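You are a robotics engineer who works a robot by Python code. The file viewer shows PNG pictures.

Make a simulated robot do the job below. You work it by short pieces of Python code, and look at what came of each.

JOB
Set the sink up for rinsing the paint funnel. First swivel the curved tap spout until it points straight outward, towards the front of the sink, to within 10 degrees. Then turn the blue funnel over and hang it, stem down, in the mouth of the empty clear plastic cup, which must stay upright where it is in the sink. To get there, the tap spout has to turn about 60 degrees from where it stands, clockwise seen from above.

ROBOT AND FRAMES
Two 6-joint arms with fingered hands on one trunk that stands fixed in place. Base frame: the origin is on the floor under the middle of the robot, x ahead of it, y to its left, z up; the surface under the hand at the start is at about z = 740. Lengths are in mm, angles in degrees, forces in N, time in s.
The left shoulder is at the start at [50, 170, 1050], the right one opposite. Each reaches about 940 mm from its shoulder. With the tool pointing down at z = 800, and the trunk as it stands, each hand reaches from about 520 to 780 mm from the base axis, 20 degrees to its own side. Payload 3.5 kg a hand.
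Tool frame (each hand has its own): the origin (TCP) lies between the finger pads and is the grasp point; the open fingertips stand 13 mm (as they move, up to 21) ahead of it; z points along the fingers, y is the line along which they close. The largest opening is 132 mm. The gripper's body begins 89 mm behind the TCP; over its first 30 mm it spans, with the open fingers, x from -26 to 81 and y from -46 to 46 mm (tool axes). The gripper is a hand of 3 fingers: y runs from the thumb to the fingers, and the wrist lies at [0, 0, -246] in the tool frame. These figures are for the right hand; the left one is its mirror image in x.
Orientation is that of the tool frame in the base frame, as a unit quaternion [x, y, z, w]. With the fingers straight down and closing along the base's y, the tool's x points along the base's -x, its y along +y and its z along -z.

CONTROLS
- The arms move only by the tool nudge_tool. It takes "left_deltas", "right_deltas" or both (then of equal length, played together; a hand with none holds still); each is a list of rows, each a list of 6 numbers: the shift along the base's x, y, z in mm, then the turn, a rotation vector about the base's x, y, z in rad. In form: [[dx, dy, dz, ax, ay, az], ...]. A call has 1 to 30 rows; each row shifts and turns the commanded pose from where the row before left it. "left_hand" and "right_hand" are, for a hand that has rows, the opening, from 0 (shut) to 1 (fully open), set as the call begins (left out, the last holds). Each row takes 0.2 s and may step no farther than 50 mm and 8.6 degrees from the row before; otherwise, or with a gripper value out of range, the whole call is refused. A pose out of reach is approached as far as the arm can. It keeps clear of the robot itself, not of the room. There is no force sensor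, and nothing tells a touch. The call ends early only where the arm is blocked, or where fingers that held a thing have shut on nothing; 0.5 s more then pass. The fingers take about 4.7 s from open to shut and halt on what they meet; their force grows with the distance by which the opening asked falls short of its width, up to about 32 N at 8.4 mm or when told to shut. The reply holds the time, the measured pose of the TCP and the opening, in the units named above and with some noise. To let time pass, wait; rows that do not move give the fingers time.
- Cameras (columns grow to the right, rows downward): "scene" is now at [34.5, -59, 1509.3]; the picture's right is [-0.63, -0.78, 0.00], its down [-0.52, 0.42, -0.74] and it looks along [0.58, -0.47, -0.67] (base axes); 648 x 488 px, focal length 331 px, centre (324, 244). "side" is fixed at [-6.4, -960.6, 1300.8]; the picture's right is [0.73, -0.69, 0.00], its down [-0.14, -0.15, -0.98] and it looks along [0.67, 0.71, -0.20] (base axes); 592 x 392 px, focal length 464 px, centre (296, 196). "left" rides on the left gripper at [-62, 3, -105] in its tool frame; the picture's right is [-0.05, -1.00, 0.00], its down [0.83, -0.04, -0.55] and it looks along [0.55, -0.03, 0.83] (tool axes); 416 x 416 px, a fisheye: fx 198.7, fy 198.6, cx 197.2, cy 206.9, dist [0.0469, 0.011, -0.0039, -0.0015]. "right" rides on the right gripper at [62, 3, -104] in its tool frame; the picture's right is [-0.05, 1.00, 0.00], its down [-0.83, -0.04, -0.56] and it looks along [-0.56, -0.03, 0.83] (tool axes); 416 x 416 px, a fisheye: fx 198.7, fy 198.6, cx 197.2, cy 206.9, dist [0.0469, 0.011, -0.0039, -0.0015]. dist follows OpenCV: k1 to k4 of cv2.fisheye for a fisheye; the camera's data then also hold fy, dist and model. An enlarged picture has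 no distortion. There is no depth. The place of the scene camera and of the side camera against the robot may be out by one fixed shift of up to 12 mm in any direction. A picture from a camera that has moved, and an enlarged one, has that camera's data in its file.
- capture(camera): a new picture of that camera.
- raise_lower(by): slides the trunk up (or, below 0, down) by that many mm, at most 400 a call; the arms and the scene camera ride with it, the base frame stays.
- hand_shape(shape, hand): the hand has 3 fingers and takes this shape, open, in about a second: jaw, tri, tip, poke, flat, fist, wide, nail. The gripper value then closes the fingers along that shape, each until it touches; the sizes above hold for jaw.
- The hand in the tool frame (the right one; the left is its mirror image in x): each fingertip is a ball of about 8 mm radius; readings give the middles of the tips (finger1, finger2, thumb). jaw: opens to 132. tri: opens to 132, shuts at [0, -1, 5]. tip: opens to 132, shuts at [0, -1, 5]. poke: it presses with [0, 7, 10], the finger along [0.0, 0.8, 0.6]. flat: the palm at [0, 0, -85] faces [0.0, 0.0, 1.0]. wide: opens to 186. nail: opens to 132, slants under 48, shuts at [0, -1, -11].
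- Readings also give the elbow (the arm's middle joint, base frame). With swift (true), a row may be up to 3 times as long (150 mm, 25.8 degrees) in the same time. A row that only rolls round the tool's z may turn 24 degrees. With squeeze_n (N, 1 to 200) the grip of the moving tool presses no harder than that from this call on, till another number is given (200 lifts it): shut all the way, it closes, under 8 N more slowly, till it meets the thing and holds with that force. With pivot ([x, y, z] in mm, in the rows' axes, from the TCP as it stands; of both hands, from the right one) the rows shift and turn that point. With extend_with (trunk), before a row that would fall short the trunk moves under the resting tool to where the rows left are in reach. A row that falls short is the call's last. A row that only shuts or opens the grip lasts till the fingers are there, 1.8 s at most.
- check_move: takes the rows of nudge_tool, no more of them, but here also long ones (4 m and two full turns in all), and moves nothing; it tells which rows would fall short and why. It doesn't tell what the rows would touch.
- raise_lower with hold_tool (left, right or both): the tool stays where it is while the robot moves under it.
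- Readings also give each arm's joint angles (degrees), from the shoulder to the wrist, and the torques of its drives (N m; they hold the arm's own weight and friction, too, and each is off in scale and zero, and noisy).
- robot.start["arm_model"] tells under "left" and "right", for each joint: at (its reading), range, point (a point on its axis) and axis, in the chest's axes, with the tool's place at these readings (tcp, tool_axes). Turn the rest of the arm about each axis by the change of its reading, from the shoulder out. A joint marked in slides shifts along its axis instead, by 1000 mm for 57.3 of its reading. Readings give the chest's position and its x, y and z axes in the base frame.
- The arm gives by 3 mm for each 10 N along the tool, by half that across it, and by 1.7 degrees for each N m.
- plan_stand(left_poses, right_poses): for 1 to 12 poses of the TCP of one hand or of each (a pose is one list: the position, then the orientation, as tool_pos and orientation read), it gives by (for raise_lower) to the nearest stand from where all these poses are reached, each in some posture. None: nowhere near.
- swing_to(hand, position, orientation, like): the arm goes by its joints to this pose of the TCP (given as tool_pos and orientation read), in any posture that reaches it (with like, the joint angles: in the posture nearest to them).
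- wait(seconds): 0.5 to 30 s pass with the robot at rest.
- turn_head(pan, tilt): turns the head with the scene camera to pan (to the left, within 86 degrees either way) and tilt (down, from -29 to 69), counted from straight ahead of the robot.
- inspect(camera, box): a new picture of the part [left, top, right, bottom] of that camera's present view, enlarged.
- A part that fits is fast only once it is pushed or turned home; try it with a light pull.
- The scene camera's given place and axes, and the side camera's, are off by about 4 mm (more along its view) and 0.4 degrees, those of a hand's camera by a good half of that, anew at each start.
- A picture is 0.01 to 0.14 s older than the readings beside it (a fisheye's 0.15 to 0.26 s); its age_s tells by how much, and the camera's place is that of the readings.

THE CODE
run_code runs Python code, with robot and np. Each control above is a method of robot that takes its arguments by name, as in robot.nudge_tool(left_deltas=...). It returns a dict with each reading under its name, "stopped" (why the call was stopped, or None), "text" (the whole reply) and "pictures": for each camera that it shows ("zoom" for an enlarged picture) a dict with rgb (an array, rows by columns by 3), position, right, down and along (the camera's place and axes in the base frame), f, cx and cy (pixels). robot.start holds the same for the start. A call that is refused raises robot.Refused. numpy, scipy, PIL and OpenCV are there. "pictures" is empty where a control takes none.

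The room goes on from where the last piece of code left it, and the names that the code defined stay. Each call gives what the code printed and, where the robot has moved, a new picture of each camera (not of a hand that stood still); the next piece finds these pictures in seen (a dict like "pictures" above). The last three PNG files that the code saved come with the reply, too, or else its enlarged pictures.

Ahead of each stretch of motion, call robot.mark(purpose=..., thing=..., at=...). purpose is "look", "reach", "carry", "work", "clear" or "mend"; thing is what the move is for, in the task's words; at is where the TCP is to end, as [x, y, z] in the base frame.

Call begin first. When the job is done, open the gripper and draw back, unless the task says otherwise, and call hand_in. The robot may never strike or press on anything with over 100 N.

Request:
begin()

```text
The code runs in /workdir/runs/start0.
time_s: 0.0
left_tool_pos: [683.5, 169.0, 1089.3]
left_orientation: [0.0, 1.0, 0.0, -0.001]
left_finger_gap: 131.9
left_shape: jaw
left_fingertips: [[-12.3, 74.3, 5.5], [12.1, 74.4, 5.4], [0.1, -75.5, 3.5]]
left_joint angles: [0.0, 114.5, 0.0, 15.7, 0.0, -114.4, 90.0]
left_joint torques: [0.11, 17.06, 0.43, 11.45, -0.13, -0.02, -0.1]
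left_elbow: [590.7, 171.8, 1296.1]
right_tool_pos: [683.2, -169.1, 1079.0]
right_orientation: [0.0, 1.0, 0.001, -0.001]
right_finger_gap: 131.8
right_shape: jaw
right_fingertips: [[12.3, 74.1, 5.0], [-11.7, 74.1, 5.5], [-0.4, -74.7, 4.2]]
right_joint angles: [0.0, 113.6, 0.0, 15.4, 0.0, -113.6, -90.0]
right_joint torques: [0.34, 15.34, 0.23, 11.25, 0.0, -0.08, -0.15]
right_elbow: [586.5, -171.8, 1290.2]
trunk travel left (down, up): [-535.0, 175.0]
chest position: [1.3, -1.0, 1049.3]
chest axes: [[1.0, 0.0, -0.0012], [0.0, 1.0, 0.0], [0.0012, 0.0, 1.0]]
head pan, tilt: [-39.1, 41.9]
at 0 s; pictures: scene, right, left, side
```

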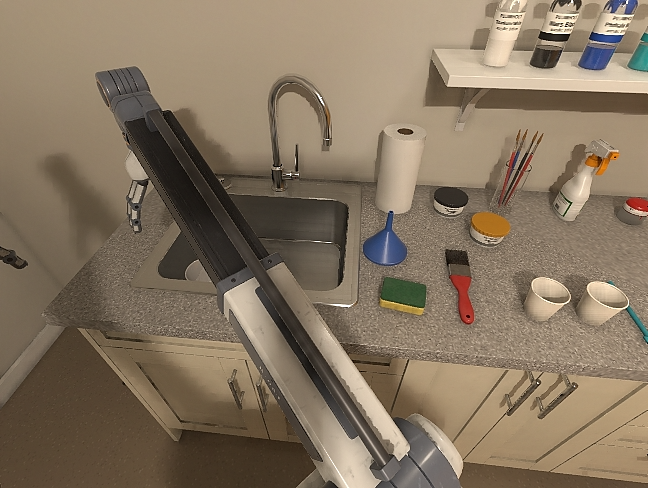

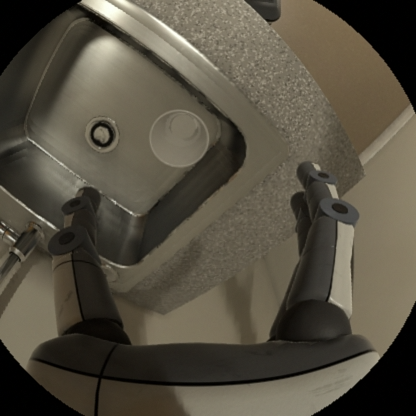

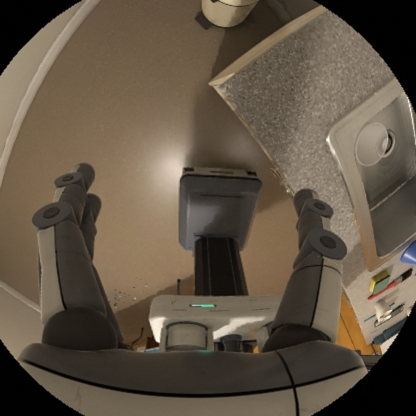

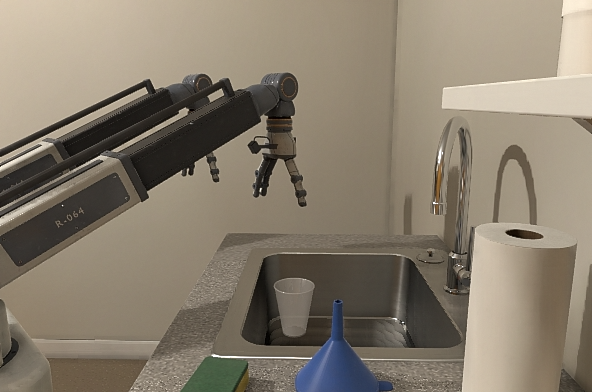

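```python
import json
from PIL import Image
s=robot.start
print(s.keys())
print(json.dumps(s["arm_model"],indent=0,default=str)[:6000])
for k,p in s["pictures"].items():
    print(k,{a:(b if a!='rgb' else b.shape) for a,b in p.items()})
z1=robot.inspect(camera="scene",box=[240,55,370,205])
z2=robot.inspect(camera="side",box=[390,100,510,310])
z3=robot.inspect(camera="scene",box=[345,195,430,280])
for z in (z1,z2,z3):
    print({a:(b if a!='rgb' else b.shape) for a,b in z["pictures"]["zoom"].items()})
```

```text
dict_keys(['stopped', 'text', 'time_s', 'left_tool_pos', 'left_orientation', 'left_finger_gap', 'left_shape', 'left_fingertips', 'left_joint angles', 'left_joint torques', 'left_elbow', 'right_tool_pos', 'right_orientation', 'right_finger_gap', 'right_shape', 'right_fingertips', 'right_joint angles', 'right_joint torques', 'right_elbow', 'trunk travel left (down, up)', 'chest position', 'chest axes', 'head pan, tilt', 'pictures', 'arm_model'])
{
"left": {
"at": [
0.0,
114.46,
0.0,
15.72,
0.0,
-114.44,
90.0
],
"range": [
[
-107.0,
107.0
],
[
38.0,
138.0
],
[
0.0,
0.0
],
[
0.0,
16.0
],
[
-164.0,
164.0
],
[
-115.0,
115.0
],
[
-172.0,
172.0
]
],
"point": [
[
48.9,
170.0,
-129.2
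],
[
48.7,
170.0,
0.8
],
[
321.6,
170.0,
125.4
],
[
589.5,
170.0,
247.6
],
[
589.5,
170.0,
247.6
],
[
680.5,
170.0,
289.1
],
[
680.6,
170.0,
224.1
]
],
"axis": [
[
-0.0012,
0.0,
1.0
],
[
0.0,
-1.0,
0.0
],
[
0.0,
0.0,
0.0
],
[
0.9097,
0.0,
0.4152
],
[
-0.9097,
0.0,
-0.4152
],
[
0.0,
-1.0,
0.0
],
[
-0.0015,
0.0,
1.0
]
],
"slides": [
false,
false,
false,
true,
false,
false,
false
],
"tcp": [
680.9,
170.0,
42.8
],
"tool_axes": [
[
-1.0,
0.0,
-0.0015
],
[
0.0,
1.0,
0.0
],
[
0.0015,
0.0,
-1.0
]
]
},
"right": {
"at": [
0.0,
113.63,
0.0,
15.44,
0.0,
-113.62,
-90.0
],
"range": [
[
-107.0,
107.0
],
[
38.0,
138.0
],
[
0.0,
0.0
],
[
0.0,
16.0
],
[
-164.0,
164.0
],
[
-115.0,
115.0
],
[
-172.0,
172.0
]
],
"point": [
[
48.9,
-170.0,
-129.2
],
[
48.7,
-170.0,
0.8
],
[
323.4,
-170.0,
121.4
],
[
588.5,
-170.0,
237.7
],
[
588.5,
-170.0,
237.7
],
[
680.1,
-170.0,
277.9
],
[
680.1,
-170.0,
212.9
]
],
"axis": [
[
0.0012,
0.0,
-1.0
],
[
0.0,
-1.0,
0.0
],
[
0.0,
0.0,
0.0
],
[
0.9157,
0.0,
0.4019
],
[
0.9157,
0.0,
0.4019
],
[
0.0,
-1.0,
0.0
],
[
0.0014,
0.0,
-1.0
]
],
"slides": [
false,
false,
false,
true,
false,
false,
false
],
"tcp": [
680.4,
-170.0,
31.6
],
"tool_axes": [
[
-1.0,
0.0,
-0.0014
],
[
0.0,
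1.0,
0.0
],
[
0.0014,
0.0,
-1.0
]
]
}
}
scene {'position': array([  34.5,  -59. , 1509.3]), 'right': array([-0.6306, -0.7761,  0.0008]), 'down': array([-0.5193,  0.4212, -0.7436]), 'along': array([ 0.5768, -0.4693, -0.6686]), 'f': 331.4, 'cx': 324.0, 'cy': 244.0, 'age_s': 0.029, 'rgb': (488, 648, 3)}
right {'position': array([ 620.4, -168.6, 1183.9]), 'right': array([5.260e-02, 9.986e-01, 2.000e-04]), 'down': array([ 0.8297, -0.0438,  0.5565]), 'along': array([ 0.5558, -0.0291, -0.8309]), 'f': 198.7, 'cx': 197.2, 'cy': 206.9, 'fy': 198.6, 'dist': array([ 0.0469,  0.011 , -0.0039, -0.0015]), 'model': 'fisheye', 'age_s': 0.191, 'rgb': (416, 416, 3)}
left {'position': array([ 745.3,  172.5, 1194.7]), 'right': array([ 0.0522, -0.9987, -0.001 ]), 'down': array([-0.8302, -0.044 ,  0.5557]), 'along': array([-0.555 , -0.0282, -0.8314]), 'f': 198.7, 'cx': 197.2, 'cy': 206.9, 'fy': 198.6, 'dist': array([ 0.0469,  0.011 , -0.0039, -0.0015]), 'model': 'fisheye', 'age_s': 0.199, 'rgb': (416, 416, 3)}
side {'position': array([  -6.4, -960.6, 1300.8]), 'right': array([ 0.7281, -0.6855,  0.    ]), 'down': array([-0.1379, -0.1464, -0.9796]), 'along': array([ 0.6715,  0.7132, -0.2011]), 'f': 464.1, 'cx': 296.0, 'cy': 196.0, 'age_s': 0.093, 'rgb': (392, 592, 3)}
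{'position': array([  34.5,  -59. , 1509.3]), 'right': array([-0.6306, -0.7761,  0.0008]), 'down': array([-0.5193,  0.4212, -0.7436]), 'along': array([ 0.5768, -0.4693, -0.6686]), 'f': 1078.3, 'cx': 385.8, 'cy': 614.9, 'age_s': 0.029, 'rgb': (488, 648, 3)}
{'position': array([  -6.4, -960.6, 1300.8]), 'right': array([ 0.7281, -0.6855,  0.    ]), 'down': array([-0.1379, -0.1464, -0.9796]), 'along': array([ 0.6715,  0.7132, -0.2011]), 'f': 866.3, 'cx': 39.5, 'cy': 179.2, 'age_s': 0.093, 'rgb': (392, 592, 3)}
{'position': array([  34.5,  -59. , 1509.3]), 'right': array([-0.6306, -0.7761,  0.0008]), 'down': array([-0.5193,  0.4212, -0.7436]), 'along': array([ 0.5768, -0.4693, -0.6686]), 'f': 1902.9, 'cx': -40.6, 'cy': 281.3, 'age_s': 0.029, 'rgb': (488, 648, 3)}
at 0 s; pictures: 002_zoom.png, 003_zoom.png, 004_zoom.png
```

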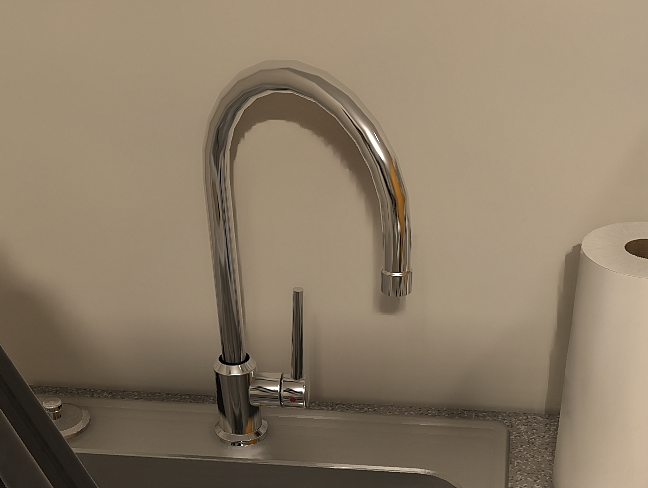

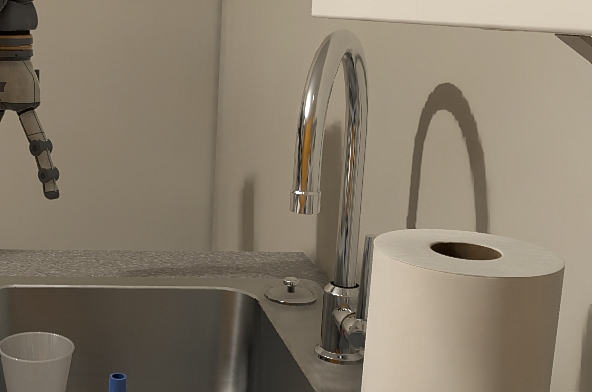

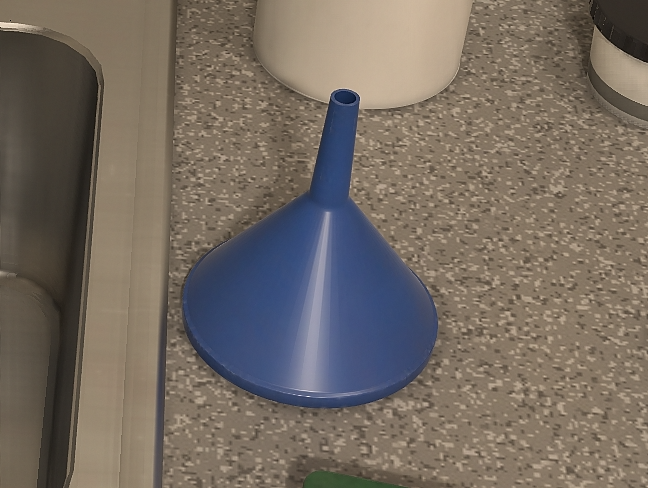

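```python
import cv2
from scipy.spatial.transform import Rotation as R
from scipy.optimize import least_squares
np.set_printoptions(precision=3,suppress=True,linewidth=160)
def ray(p,u,v):
    if p.get('model')=='fisheye':
        K=np.array([[p['f'],0,p['cx']],[0,p['fy'],p['cy']],[0,0,1]])
        xy=cv2.fisheye.undistortPoints(np.array([[[u,v]]],float),K,np.array(p['dist'],float))[0,0]
        x,y=xy
    else:
        x=(u-p['cx'])/p['f'];y=(v-p['cy'])/p['f']
    d=x*np.array(p['right'])+y*np.array(p['down'])+np.array(p['along'])
    return np.array(p['position'],float),d/np.linalg.norm(d)
def proj(p,X):
    X=np.atleast_2d(np.array(X,float))-np.array(p['position'])
    c=np.stack([X@p['right'],X@p['down'],X@p['along']],1)
    if p.get('model')=='fisheye':
        r=np.hypot(c[:,0],c[:,1]);th=np.arctan2(r,c[:,2]);k=p['dist']
        td=th*(1+k[0]*th**2+k[1]*th**4+k[2]*th**6+k[3]*th**8)
        return np.stack([p['cx']+p['f']*td*c[:,0]/r,p['cy']+p['fy']*td*c[:,1]/r],1)
    return np.stack([p['cx']+p['f']*c[:,0]/c[:,2],p['cy']+p['f']*c[:,1]/c[:,2]],1)
def tri(*rs):
    A=np.zeros((3,3));b=np.zeros(3)
    for o,d in rs:
        M=np.eye(3)-np.outer(d,d);A+=M;b+=M@o
    X=np.linalg.solve(A,b)
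    return X,[np.linalg.norm((np.eye(3)-np.outer(d,d))@(X-o)) for o,d in rs]
def onz(p,u,v,z):
    o,d=ray(p,u,v);return o+d*(z-o[2])/d[2]
def zoom(cam,box):
    return robot.inspect(camera=cam,box=box)["pictures"]["zoom"]
Z1,Z2,Z3=[z["pictures"]["zoom"] for z in (z1,z2,z3)]
print('spout tip',tri(ray(Z1,396,290),ray(Z2,305,211)))
print('body top',tri(ray(Z1,234,358),ray(Z2,344,286)))
print('body base',tri(ray(Z1,241,430),ray(Z2,340,353)))
print('stem tip',tri(ray(Z3,345,97),ray(Z2,118,376)))
print('plug knob',tri(ray(Z1,51,402),ray(Z2,291,280)))
Z4=zoom('side',[270,270,420,392])
Z5=zoom('right',[135,95,225,185])
Z6=zoom('side',[200,220,480,392])
```

```text
spout tip (array([ 667.114, -584.023, 1121.939]), [np.float64(0.618630047872856), np.float64(0.6186300478730916)])
body top (array([ 849.384, -534.361,  999.937]), [np.float64(1.6402161054312696), np.float64(1.6402161054311646)])
body base (array([ 850.313, -534.353,  920.89 ]), [np.float64(0.11102883797100324), np.float64(0.11102883797077792)])
stem tip (array([ 426.014, -582.346, 1041.495]), [np.float64(0.09916186423330572), np.float64(0.099161864233066)])
plug knob (array([ 980.077, -395.483,  943.663]), [np.float64(1.3927784151840976), np.float64(1.3927784151840397)])
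at 0 s; pictures: 005_zoom.png, 006_zoom.png, 007_zoom.png
```

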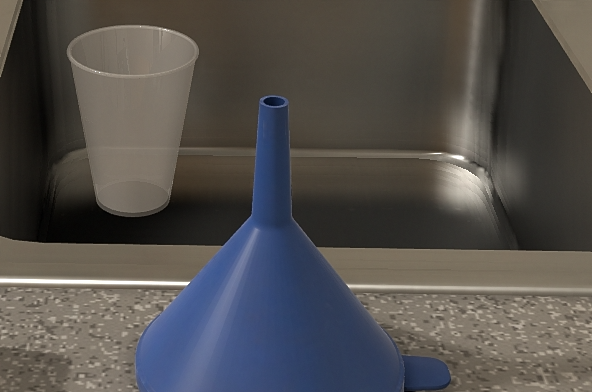

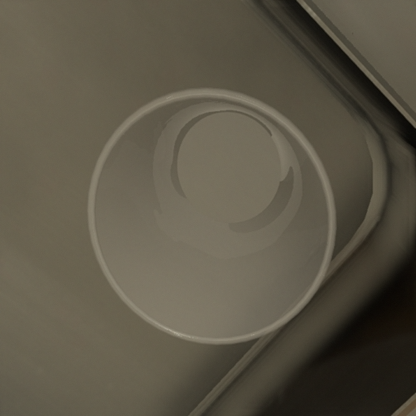

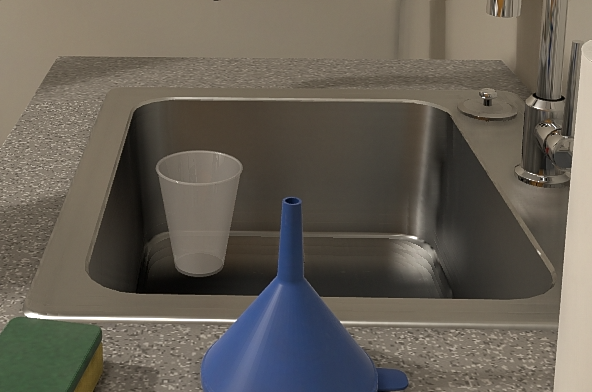

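```python
P0=robot.start['pictures']
def circ(c,r,n=720,ax=None):
    t=np.linspace(0,2*np.pi,n,endpoint=False)
    if ax is None: e1,e2=np.array([1.,0,0]),np.array([0,1.,0])
    else:
        ax=np.array(ax,float);ax/=np.linalg.norm(ax)
        e1=np.cross(ax,[0.3,0.5,0.81]);e1/=np.linalg.norm(e1);e2=np.cross(ax,e1)
    return np.array(c)+r*(np.outer(np.cos(t),e1)+np.outer(np.sin(t),e2))
def fitcirc(obs,x0):
    def f(x):
        res=[]
        for p,pts in obs:
            q=proj(p,circ(x[:3],x[3],3000))
            for pt in pts:
                res.append(cv2.pointPolygonTest(q.astype(np.float32),(float(pt[0]),float(pt[1])),True))
        return res
    r=least_squares(f,x0,diff_step=1e-3)
    return r.x,r.fun
cup_rim=fitcirc([(Z4,[(66.5,50),(199,49),(133,25),(133,76),(90,69),(178,68)]),(Z5,[(88,212),(337,220),(210,88),(215,345),(125,123),(300,307),(122,305),(300,126)])],[700,-200,880,45])
print(cup_rim)
cup_base=fitcirc([(Z4,[(96,199),(170,199),(133,217),(133,181)]),(Z5,[(172,168),(286,168),(229,110),(229,225)])],[700,-200,745,30])
print(cup_base)
# funnel rim
for z in (915,918,920,925):
    print(z,[onz(Z3,u,v,z) for u,v in [(182,305),(438,325),(320,408)]])
print('neck',tri(ray(Z3,329,196),ray(Z4,271,220)))
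# sink corners
Z7=zoom('scene',[280,170,440,330])
Z8=zoom('scene',[30,220,250,360])
Z9=zoom('scene',[330,90,560,340])
```

```text
(array([ 699.935, -201.627,  871.224,   48.172]), array([ 1.24 , -3.355, -0.104, -0.022,  1.527, -0.105,  1.19 , -0.346, -0.496,  0.23 ,  2.301,  3.832, -2.561, -3.324]))
(array([ 701.64 , -202.566,  751.407,   28.382]), array([ 0.42 ,  0.735,  0.199,  0.465, -1.918, -1.845,  1.35 ,  1.225]))
915 [array([ 469.913, -545.512,  915.   ]), array([ 386.733, -626.726,  915.   ]), array([ 384.416, -545.995,  915.   ])]
918 [array([ 467.715, -543.057,  918.   ]), array([ 384.955, -623.86 ,  918.   ]), array([ 382.65 , -543.537,  918.   ])]
920 [array([ 466.249, -541.419,  920.   ]), array([ 383.77, -621.95,  920.  ]), array([ 381.472, -541.898,  920.   ])]
925 [array([ 462.586, -537.326,  925.   ]), array([ 380.806, -617.173,  925.   ]), array([ 378.528, -537.8  ,  925.   ])]
neck (array([ 425.703, -582.558,  988.599]), [np.float64(0.29556277908880246), np.float64(0.295562779088696)])
at 0 s; pictures: 008_zoom.png, 009_zoom.png, 010_zoom.png
```

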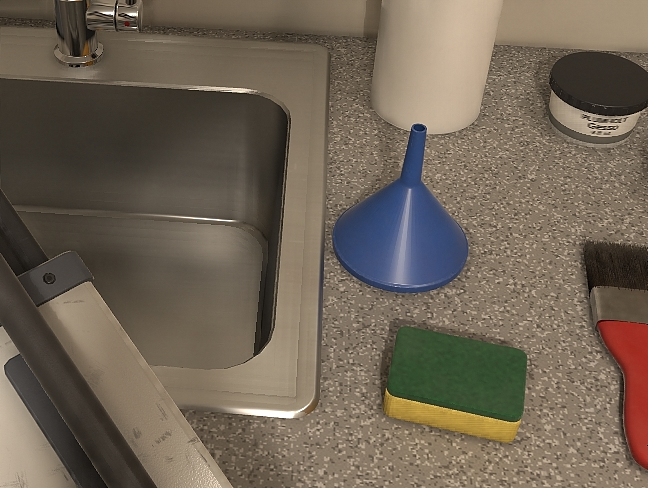

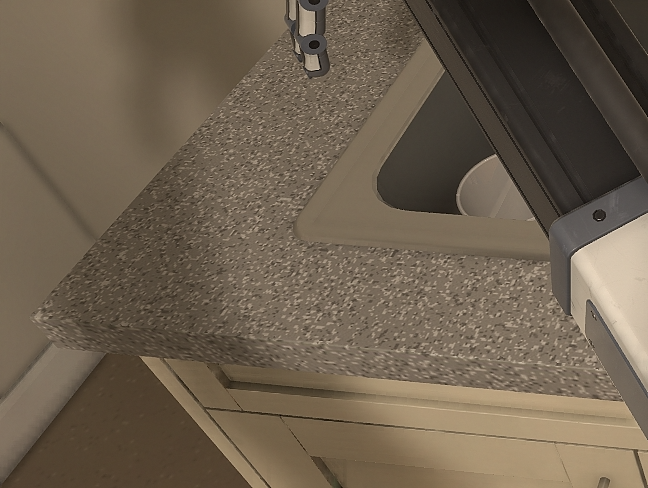

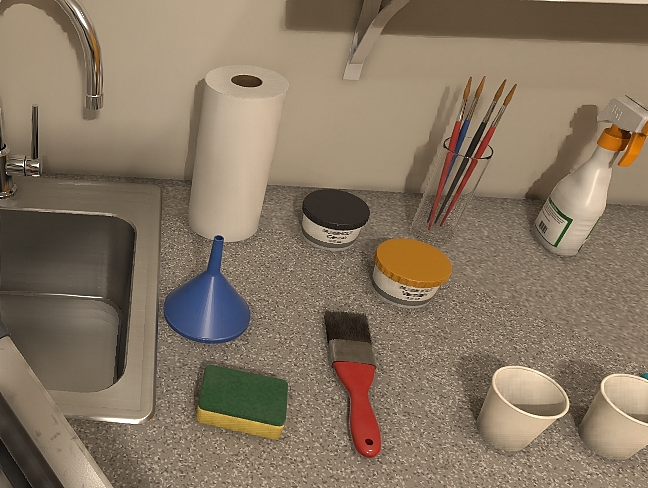

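```python
def topdown(p,z,xr=(100,1150),yr=(-1000,200),sc=0.8):
    # image: up = +x, left=+y
    H=int((xr[1]-xr[0])*sc);W=int((yr[1]-yr[0])*sc)
    xs=xr[1]-np.arange(H)/sc;ys=yr[1]-np.arange(W)/sc
    X,Y=np.meshgrid(xs,ys,indexing='ij')
    q=proj(p,np.stack([X.ravel(),Y.ravel(),np.full(X.size,z)],1)).astype(np.float32)
    im=cv2.remap(p['rgb'],q[:,0].reshape(H,W),q[:,1].reshape(H,W),cv2.INTER_LINEAR)
    im=np.ascontiguousarray(im)
    for x in range(int(np.ceil(xr[0]/100)*100),xr[1],100):
        r=int((xr[1]-x)*sc);cv2.line(im,(0,r),(W,r),(0,255,255),1);cv2.putText(im,str(x),(2,r-2),0,0.4,(255,255,0))
    for y in range(int(np.ceil(yr[0]/100)*100),yr[1],100):
        c=int((yr[1]-y)*sc);cv2.line(im,(c,0),(c,H),(0,255,255),1);cv2.putText(im,str(y),(c+2,12),0,0.4,(255,255,0))
    return im
Image.fromarray(topdown(P0['scene'],917)).save('td.png')
for nm,p,a,b,z in [('sink right edge',Z7,(329,60),(320,390),917),('front',Z8,(320,248),(545,260),917),('counter front',Z8,(35,315),(600,372),915),
   ('back inner',Z7,(0,78),(250,92),920),('side:front outer',Z6,(104,95),(23,305),918),('side:right edge',Z6,(40,320),(555,328),917),('side back inner',Z6,(455,125),(553,270),920),('side front inner',Z6,(130,118),(86,262),920)]:
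    A=onz(p,*a,z);B=onz(p,*b,z);d=B-A
    print(nm,A,B,np.degrees(np.arctan2(d[1],d[0])))
A=onz(P0['scene'],42,315,915);B=onz(P0['scene'],640,370,915);d=B-A;print(A,B,np.degrees(np.arctan2(d[1],d[0])))
d=np.array([667.1-850,-584+534.4]);print('spout',np.linalg.norm(d),np.degrees(np.arctan2(d[1],d[0]))%360)
print('roll top',tri(ray(Z9,247,80),ray(Z2,465,251)))
print('shelf corner',tri(ray(P0['scene'],445,78),ray(P0['side'],443,88)))
print('shelf corner',tri(ray(P0['scene'],445,87),ray(P0['side'],443,109)))
print('tab',onz(Z4,450,378,921),onz(Z4,405,357,921),onz(Z4,405,388,921))
print('lever top',tri(ray(Z1,298,289),ray(Z2,370,236)))
```

```text
sink right edge [ 674.135 -737.825  917.   ] [ 354.447 -420.717  917.   ] 135.2321284283957
front [687.892 -39.961 917.   ] [ 565.852 -171.352  917.   ] -132.8869721409622
counter front [756.171 142.597 915.   ] [ 450.37  -157.535  915.   ] -135.53597953371548
back inner [ 861.748 -444.477  920.   ] [ 678.496 -629.974  920.   ] -134.65119182062622
side:front outer [692.961 -40.789 918.   ] [ 350.263 -387.738  918.   ] -134.64680827577595
side:right edge [ 348.759 -412.061  917.   ] [ 609.052 -671.494  917.   ] -44.9051341228032
side back inner [ 909.661 -397.314  920.   ] [ 681.111 -632.301  920.   ] -134.2044439889953
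side front inner [ 660.417 -131.258  920.   ] [ 421.25 -369.81  920.  ] -135.073824265213
[753.279 142.796 915.   ] [-104.258 -714.968  915.   ] -134.99241303459988
spout 189.50612127316626 195.17291534552527
roll top (array([ 556.108, -759.693, 1146.211]), [np.float64(1.4295919628210323), np.float64(1.4295919628212768)])
shelf corner (array([ 441.693, -705.887, 1312.252]), [np.float64(1.485269222585954), np.float64(1.4852692225859625)])
shelf corner (array([ 439.226, -709.36 , 1292.914]), [np.float64(0.5184765643806555), np.float64(0.518476564381099)])
tab [ 474.327 -641.05   921.   ] [ 472.679 -619.003  921.   ] [ 454.964 -632.254  921.   ]
lever top (array([ 802.434, -580.773, 1073.756]), [np.float64(1.1949865202454562), np.float64(1.1949865202454166)])
at 0 s; pictures: td.png
```

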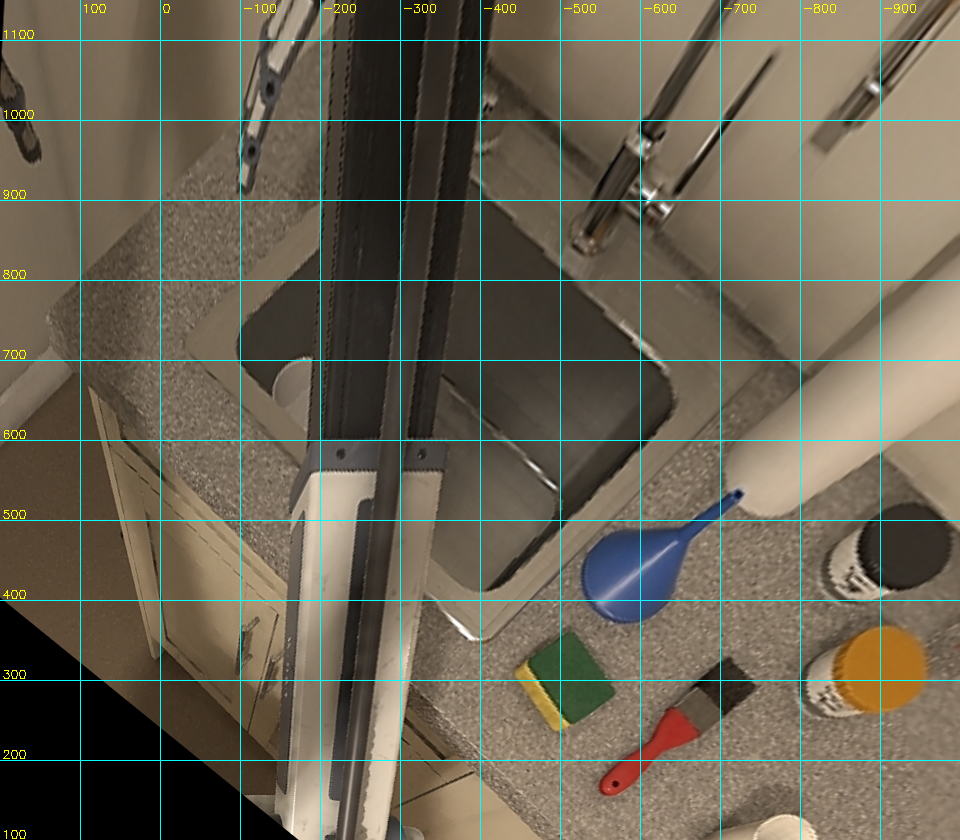

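```python
AX=np.array([850.,-534.4])
def spout(ang,zc=1180,Rr=94.75,ztip=1122):
    u=np.array([np.cos(np.radians(ang)),np.sin(np.radians(ang))])
    pts=[[*AX,z] for z in np.linspace(1000,zc,10)]
    for t in np.linspace(0,np.pi,30):
        pts.append([*(AX+u*Rr*(1-np.cos(t))),zc+Rr*np.sin(t)])
    pts+=[[*(AX+u*2*Rr),z] for z in np.linspace(zc,ztip,5)]
    return np.array(pts)
def draw(p,curves,col=(0,255,0),sc=1):
    im=np.ascontiguousarray(p['rgb'].copy())
    if sc!=1: im=cv2.resize(im,None,fx=sc,fy=sc,interpolation=cv2.INTER_CUBIC)
    for c in curves:
        q=proj(p,c)*sc
        cv2.polylines(im,[np.round(q*16).astype(np.int32)],False,col,1,cv2.LINE_AA,4)
    return im
def hcat(*ims):
    H=max(i.shape[0] for i in ims)
    return np.hstack([np.pad(i,((0,H-i.shape[0]),(0,0),(0,0))) for i in ims])
Image.fromarray(hcat(draw(Z1,[spout(195.2)]),draw(Z2,[spout(195.2)]))).save('a.png')
FC=np.array([425.8,-582.4])
prof=[(0,58),(6,58),(73.5,9.2),(126.5,6.5)]
def funnel(c,ax):
    ax=np.array(ax,float);ax/=np.linalg.norm(ax)
    return [circ(np.array(c)+ax*h,r,90,ax) for h,r in prof]
cupc=[circ([700,-201.6,871.2],48.2,90),circ([701,-202,751],28.4,90)]
Image.fromarray(hcat(draw(Z3,funnel([*FC,915],[0,0,1])),draw(Z4,funnel([*FC,915],[0,0,1])+cupc))).save('b.png')
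Zh=zoom('side',[225,60,325,215])
Zh2=zoom('scene',[85,55,185,240])
Image.fromarray(hcat(Zh['rgb'],Zh2['rgb'])).save('c.png')
```

```text
at 0 s; pictures: a.png, b.png, c.png
```

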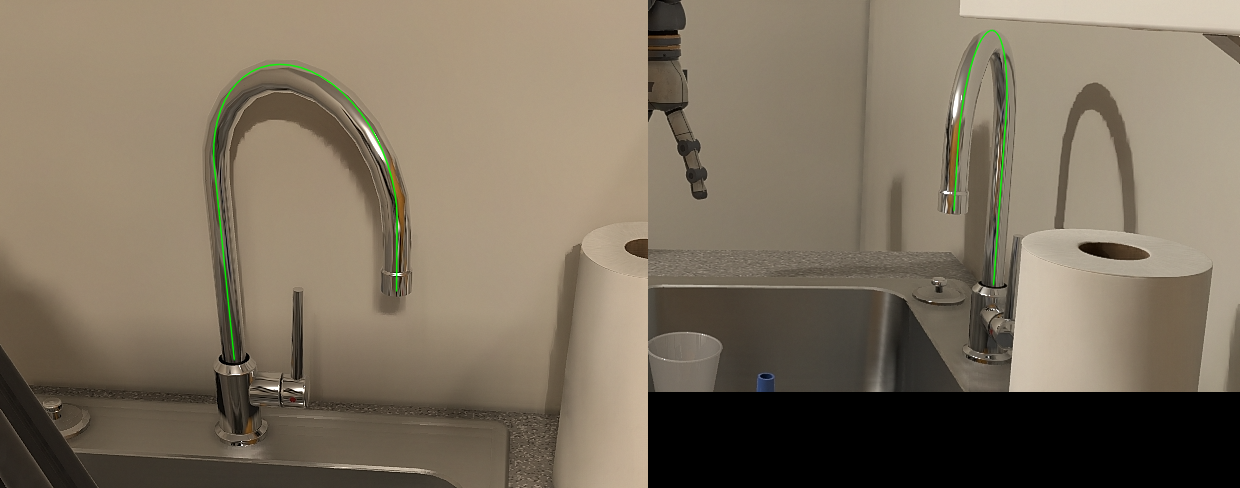

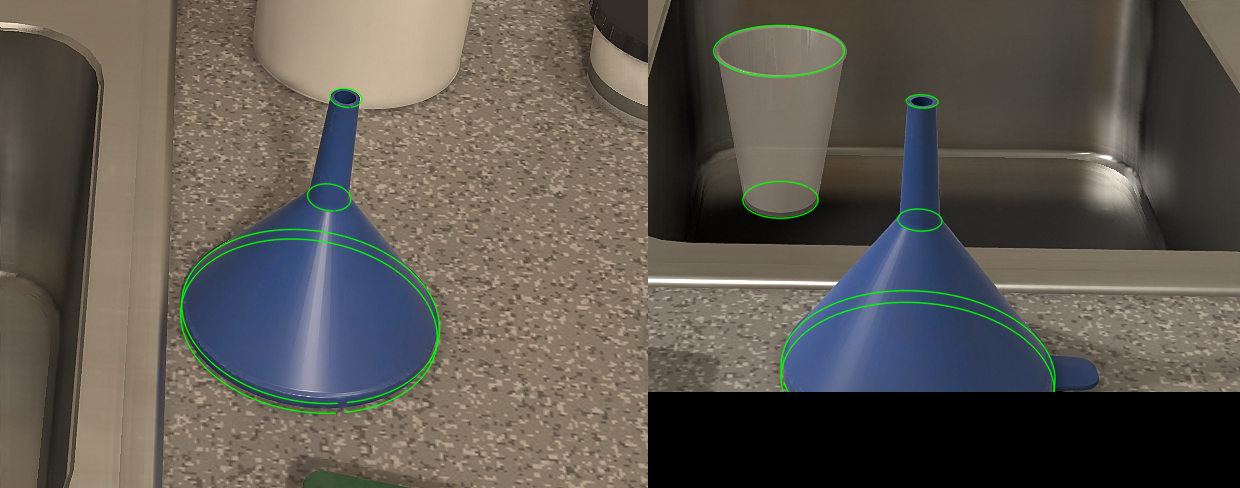

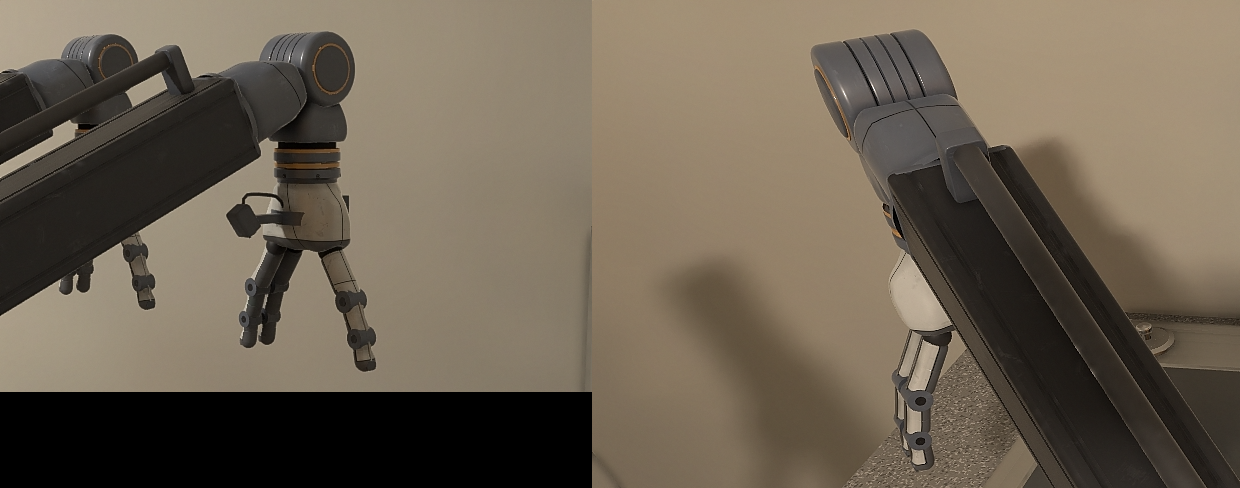

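```python
def onplane(p,u,v,pt,n):
    o,d=ray(p,u,v);n=np.array(n,float);return o+d*((np.array(pt)-o)@n)/(d@n)
T=np.array(s['right_tool_pos']);Rt=R.from_quat(s['right_orientation'])
for uv in [(335,252),(351,300),(360,338),(366,362)]:
    print('thumb',Rt.inv().apply(onplane(Zh,*uv,T,[1,0,0])-T))
for tip in s['right_fingertips']:
    print(proj(Zh,T+Rt.apply(tip)),proj(Zh2,T+Rt.apply(tip))+[592,0],proj(P0['right'],T+Rt.apply(tip)))
AM=s['arm_model']
def fk(side,q,chest):
    m=AM[side];M=np.eye(4)
    Ms=[]
    for i in range(7):
        a=np.array(m['axis'][i],float);d=q[i]-m['at'][i];X=np.eye(4)
        if np.linalg.norm(a)>0:
            a/=np.linalg.norm(a)
            if m['slides'][i]: X[:3,3]=a*d*1000/57.3
            else:
                Rm=R.from_rotvec(a*np.radians(d)).as_matrix();p=np.array(m['point'][i]);X[:3,:3]=Rm;X[:3,3]=p-Rm@p
        M=M@X
    pos=M[:3,:3]@np.array(m['tcp'])+M[:3,3]+chest
    rot=R.from_matrix(M[:3,:3]@np.array(m['tool_axes']).T)
    return pos,rot
def ik(side,pos,rot,q0,chest):
    idx=[0,1,3,4,5,6]
    def f(x):
        q=np.zeros(7);q[idx]=x;p,r=fk(side,q,chest)
        return np.r_[p-pos,200*(r*rot.inv()).as_rotvec()]
    r=least_squares(f,np.array(q0,float)[idx]);q=np.zeros(7);q[idx]=r.x
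    return q
def ori(yaw,pitch,roll=0):
    # tool z along yaw, pitched down by pitch; tool x up at roll 0
    y,p=np.radians([yaw,pitch])
    z=np.array([np.cos(y)*np.cos(p),np.sin(y)*np.cos(p),-np.sin(p)])
    x=np.array([np.cos(y)*np.sin(p),np.sin(y)*np.sin(p),np.cos(p)])
    return R.from_matrix(np.stack([x,np.cross(z,x),z],1))*R.from_euler('z',roll,degrees=True)
def sp_pt(ang,z=1170,r=189.3):
    return np.array([*(AX+r*np.array([np.cos(np.radians(ang)),np.sin(np.radians(ang))])),z])
chest=np.array(s['chest position'])
from scipy.spatial.transform import Slerp
def track(side,poses,q0,chest,n=10,show=True):
    q=np.array(q0,float)
    for (p0,r0),(p1,r1) in zip(poses[:-1],poses[1:]):
        sl=Slerp([0,1],R.concatenate([r0,r1]))
        for t in np.linspace(0,1,n+1)[1:]:
            q=ik(side,p0+(p1-p0)*t,sl(t),q,chest)
        if show: print(p1.round(0),'wrist',(p1+r1.apply([0,0,-246])).round(0),q.round(1))
    return q
for roll in (180,0):
    print('roll',roll)
    poses=[(T,Rt)]
    if roll==0: poses.append((T+[-40,-200,60],ori(-10,55,90)))
    poses+=[(sp_pt(195.2),ori(-10,20,roll)),(sp_pt(165),ori(-40,20,roll)),(sp_pt(135),ori(-70,20,roll)),(np.array([*FC,1018]),ori(-100,0,roll))]
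    track('right',poses,s['right_joint angles'],chest)
```

```text
thumb [  0.189 -40.948 -94.527]
thumb [  0.109 -61.372 -54.612]
thumb [  0.045 -72.792 -22.695]
thumb [  0.005 -80.378  -2.655]
[[243.849 345.874]] [[930.449 470.001]] [[312.775 172.923]]
[[263.439 342.976]] [[921.229 455.296]] [[304.81  203.025]]
[[361.768 368.575]] [[1104.938  391.946]] [[ 94.426 199.639]]
roll 180
[ 667. -584. 1170.] wrist [ 440. -544. 1254.] [  43.7  110.7    0.     9.    41.2  -52.5 -131. ]
[ 667. -485. 1170.] wrist [ 490. -337. 1254.] [ 20.6 113.4   0.    5.3 -25.1 -47.4 -65.6]
[ 716. -401. 1170.] wrist [ 637. -183. 1254.] [  1.2 109.1   0.   11.6 -63.6 -78.  -25.8]
[ 426. -582. 1018.] wrist [ 469. -340. 1018.] [ 22.   85.9   0.    1.9 -90.9 -78.1   4.2]
roll 0
[ 643. -369. 1139.] wrist [ 504. -345. 1341.] [  20.9  120.8    0.     8.4    6.2  -86.4 -189.4]
[ 667. -584. 1170.] wrist [ 440. -544. 1254.] [  43.7  110.7    0.     9.    41.1  -52.5 -311. ]
[ 667. -485. 1170.] wrist [ 490. -337. 1254.] [  20.6  113.4    0.     5.3  -25.1  -47.4 -245.6]
[ 716. -401. 1170.] wrist [ 637. -183. 1254.] [   1.2  109.1    0.    11.6  -63.6  -78.  -205.8]
[ 426. -582. 1018.] wrist [ 469. -340. 1018.] [  22.    85.9    0.     1.9  -90.9  -78.1 -175.8]
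at 0 s; pictures: none, as the robot has not moved
```

```python
A1=zoom('side',[235,155,325,215]);A2=zoom('scene',[100,180,180,240]);A3=zoom('side',[160,135,250,195])
def marks(p,pts,r=8,sc=1):
    im=np.ascontiguousarray(p['rgb'].copy())
    for X in pts:
        q=proj(p,X)[0];d=(np.array(X)-p['position'])@p['along']
        cv2.circle(im,tuple(np.round(q*16).astype(int)),int(16*r*p['f']/d),(0,255,0),1,cv2.LINE_AA,4)
    return im
def tips(s,side):
    return np.array(s[side+'_tool_pos'])+R.from_quat(s[side+'_orientation']).apply(s[side+'_fingertips'])
tp=np.vstack([tips(s,'right'),tips(s,'left')])
print(tp)
Image.fromarray(hcat(marks(A1,tp),marks(A2,tp),marks(A3,tp))).save('a.png')
```

```text
[[ 670.89   -94.99  1074.173]
 [ 694.889  -94.989 1073.625]
 [ 683.591 -243.791 1074.65 ]
 [ 695.789  243.3   1083.775]
 [ 671.389  243.4   1083.924]
 [ 683.393   93.5   1085.8  ]]
at 0 s; pictures: a.png
```

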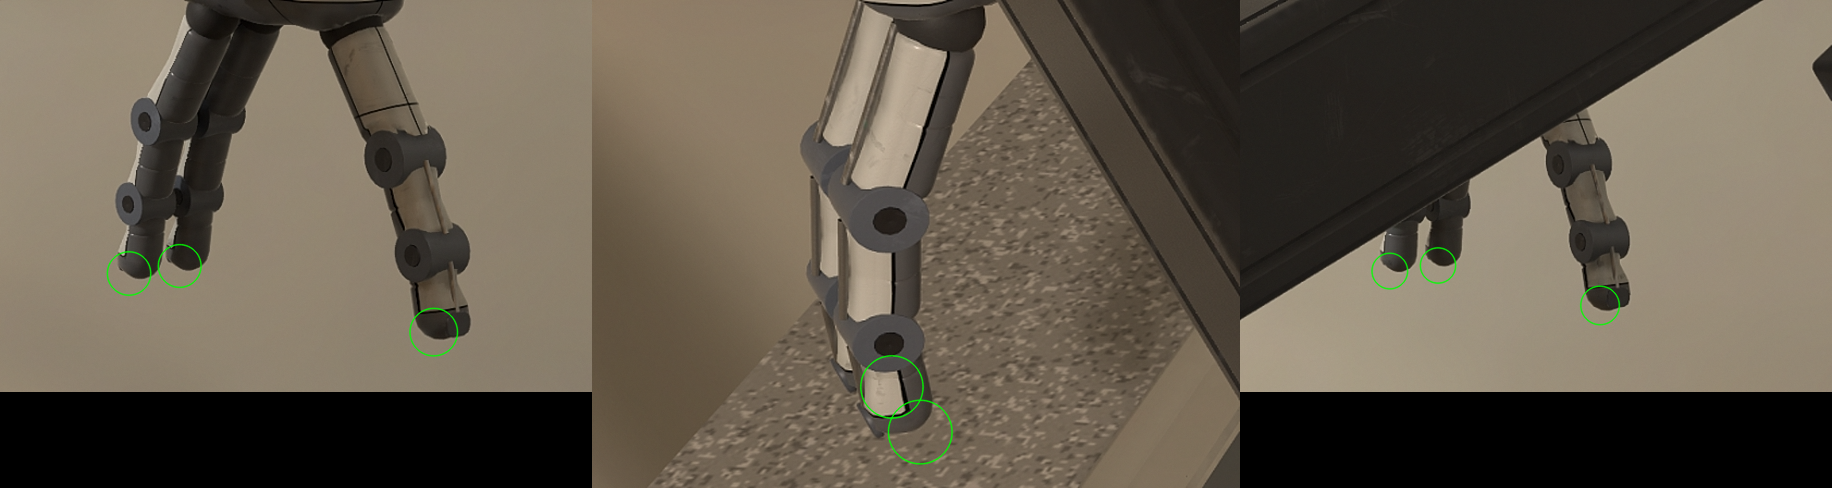

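```python
D=np.array([6.7,1.3,5.4])
def fix(p):
    q=dict(p);q['position']=np.array(p['position'])-D;return q
L1=zoom('left',[340,110,410,180]);R1=zoom('right',[0,205,70,285]);R2=zoom('right',[110,60,300,250])
cr=fitcirc([(fix(Z4),[(66.5,50),(199,49),(133,25),(133,76),(90,69),(178,68)]),(Z5,[(88,212),(337,220),(210,88),(215,345),(125,123),(300,307),(122,305),(300,126)])],[700,-200,880,45])
print(cr)
cb=fitcirc([(fix(Z4),[(96,199),(170,199),(133,217),(133,181)]),(Z5,[(172,168),(286,168),(229,110),(229,225)])],[700,-200,745,30]);print(cb)
cupc=[circ(cr[0][:3],cr[0][3],90),circ(cb[0][:3],cb[0][3],90)]
AX=np.array([850.,-534.4])-D[:2]
tapc=[spout(195.2,1160,94.75,1117),circ([*AX,915.5],27,60),circ([*AX,994.5],17,60)]
Image.fromarray(hcat(draw(L1,cupc),draw(R1,tapc),draw(R2,cupc))).save('a.png')
```

```text
(array([ 701.039, -201.874,  864.323,   49.066]), array([-4.648,  4.28 ,  1.408, -1.061, -1.599,  1.419, -0.181,  0.455,  1.121, -1.651,  2.518,  3.119, -4.662, -1.536]))
(array([ 701.891, -202.14 ,  744.436,   28.796]), array([-4.54 ,  5.605, -1.815,  2.348, -3.721, -0.157,  3.748, -1.043]))
at 0 s; pictures: a.png
```

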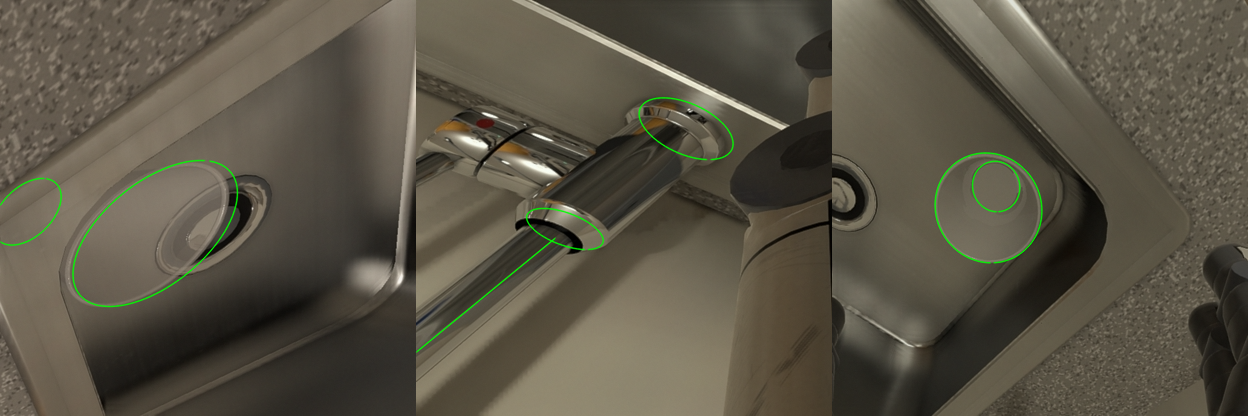

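```python
from scipy.interpolate import CubicSpline, PchipInterpolator
from scipy.spatial.transform import RotationSpline
last=dict(robot.start)
def pose(side,r=None):
    r=r or last
    return np.array(r[side+'_tool_pos'],float),R.from_quat(r[side+'_orientation'])
def dense(wps,vm,vr,N=400):
    d=[max(np.linalg.norm(b[0]-a[0])/vm,np.degrees((b[1]*a[1].inv()).magnitude())/vr,1e-3) for a,b in zip(wps[:-1],wps[1:])]
    t=np.r_[0,np.cumsum(d)]
    P=np.array([w[0] for w in wps]);Rs=R.concatenate([w[1] for w in wps])
    fp=PchipInterpolator(t,P);fr=RotationSpline(t,Rs) if len(wps)>2 else Slerp(t,Rs)
    return (lambda u:(fp(u*t[-1]),fr(min(u*t[-1],t[-1]))))
def sample(f,vm,vr,n=None,N=400):
    us=np.linspace(0,1,N);ps=[f(u) for u in us]
    d=[max(np.linalg.norm(b[0]-a[0])/vm,np.degrees((b[1]*a[1].inv()).magnitude())/vr,1e-9) for a,b in zip(ps[:-1],ps[1:])]
    c=np.r_[0,np.cumsum(d)]
    if n is None: n=int(np.ceil(c[-1]))+2
    w=np.ones(n)
    if n>=4: w[0]=w[-1]=1/3;w[1]=w[-2]=2/3
    elif n==3: w[0]=w[-1]=.5
    sN=np.r_[0,np.cumsum(w)]/w.sum()*c[-1]
    return [f(float(np.interp(x,c,us))) for x in sN]
def torows(ps):
    return [[*map(float,b[0]-a[0]),*map(float,(b[1]*a[1].inv()).as_rotvec())] for a,b in zip(ps[:-1],ps[1:])]
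def plan(wps,vm=38,vr=7,n=None):
    return sample(dense(wps,vm,vr),vm,vr,n)
def show(r,sides=('right',)):
    print('t',r['time_s'],'stopped',r['stopped'],'chest',r.get('chest position'))
    for sd in sides:
        for k in ('tool_pos','orientation','finger_gap','fingertips','joint angles','joint torques'): print(' ',sd,k,r[sd+'_'+k])
def go(**kw):
    global last
    r=robot.nudge_tool(**kw);last=r
    show(r,[sd for sd in('left','right') if sd+'_deltas' in kw]);return r
AX=np.array([845.,-535.3])
G=sp_pt(195.2,1166);RG=ori(-10,20,180)
pre=G-RG.apply([0,0,65])
ps=plan([pose('right'),(pre,RG)])
rows=torows(ps);print(len(rows))
arc=[(sp_pt(a,1166),ori(-10+a-195.2,20,180)) for a in np.linspace(195.2,135,7)]
print(robot.check_move(right_deltas=rows+torows([ps[-1]]+arc))['text'])
```

```text
14
every row is in reach
right fingertips at the last pose, as now bent (base frame): [[779.0, -378.0, 1154.0], [782.0, -386.0, 1177.0], [640.0, -432.0, 1166.0]]
at 0 s; pictures: scene, side
```

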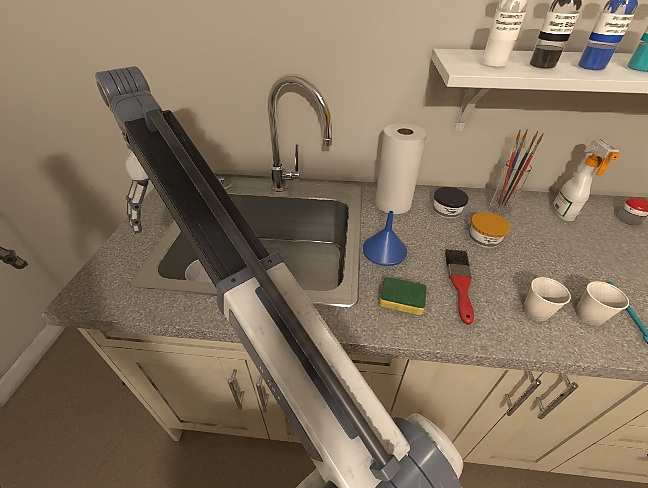

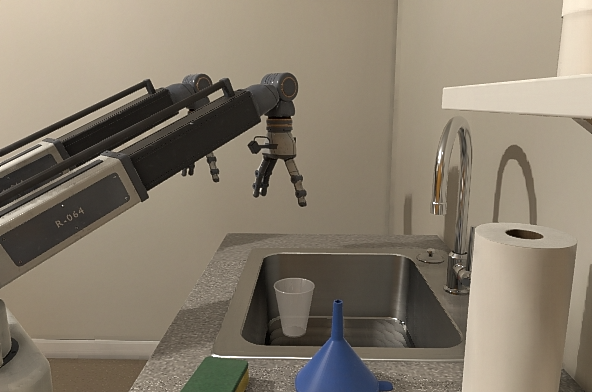

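```python
F0=zoom('right',[275,145,345,225]);F1=zoom('right',[55,165,125,235]);S0=dict(last)
robot.mark(purpose="reach",thing="curved tap spout",at=[float(v) for v in G])
r=go(right_deltas=rows,right_hand=0.45)
cmdR=ps[-1]
Image.fromarray(hcat(marks(F0,tp[:3]),marks(F1,tp[:3]))).save('a.png')
```

```text
t 4.0 stopped None chest [0.9, -1.5, 1049.3]
  right tool_pos [599.3, -574.1, 1188.7]
  right orientation [0.072, 0.816, -0.053, 0.571]
  right finger_gap 58.6
  right fingertips [[11.9, 36.7, 4.4], [-11.8, 37.3, 4.2], [-0.7, -38.2, 4.4]]
  right joint angles [48.5, 115.0, 0.0, 6.5, 43.1, -58.2, -131.5]
  right joint torques [0.48, 12.96, 0.16, 11.18, 0.53, 0.49, -0.05]
at 4 s; pictures: scene, right, side, a.png
```

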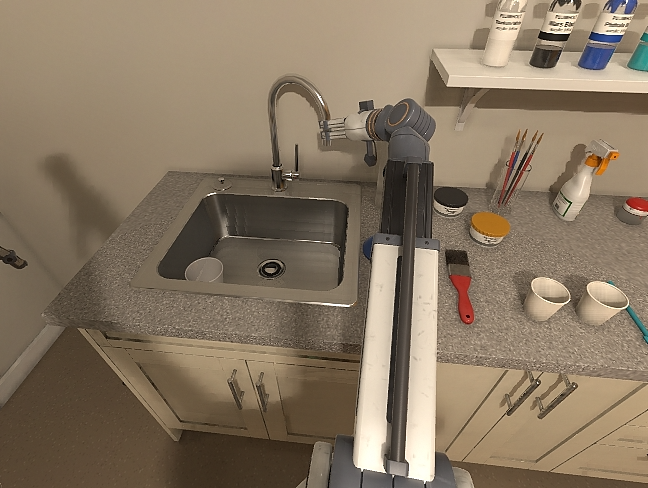

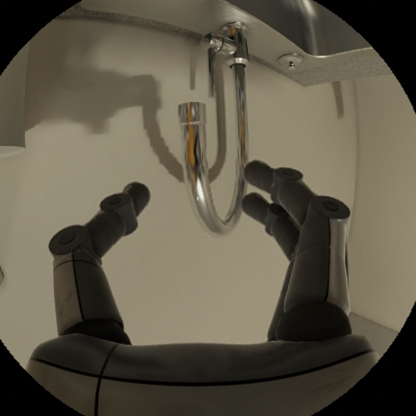

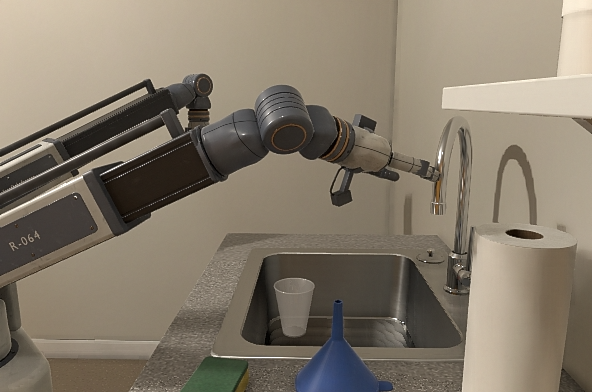

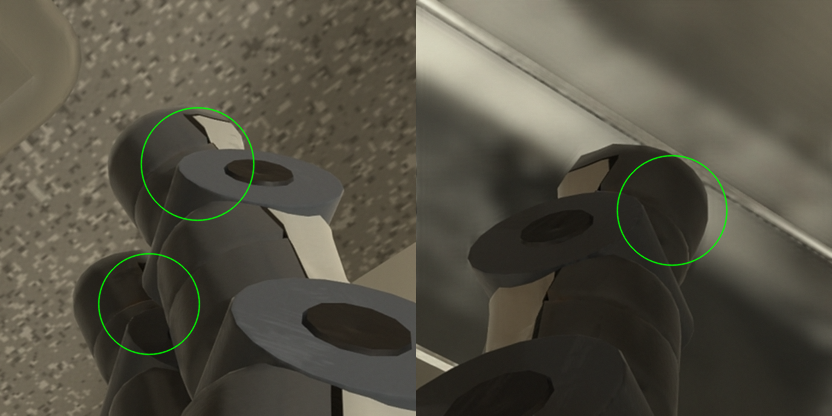

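```python
S1=dict(last)
B1=zoom('right',[170,10,310,150]);B2=zoom('right',[110,110,300,260]);B3=zoom('scene',[140,170,300,300]);B4=zoom('side',[325,105,460,220]);B5=zoom('scene',[305,90,400,170])
tp1=tips(S1,'right')
Image.fromarray(hcat(cv2.resize(B1['rgb'],None,fx=2,fy=2,interpolation=cv2.INTER_CUBIC),cv2.resize(marks(B2,tp1),None,fx=2,fy=2,interpolation=cv2.INTER_CUBIC))).save('a.png')
Image.fromarray(cv2.resize(B3['rgb'],None,fx=2,fy=2,interpolation=cv2.INTER_CUBIC)).save('b.png')
Image.fromarray(hcat(marks(fix(B4),tp1),marks(fix(B5),tp1))).save('c.png')
```

```text
at 4 s; pictures: a.png, b.png, c.png
```

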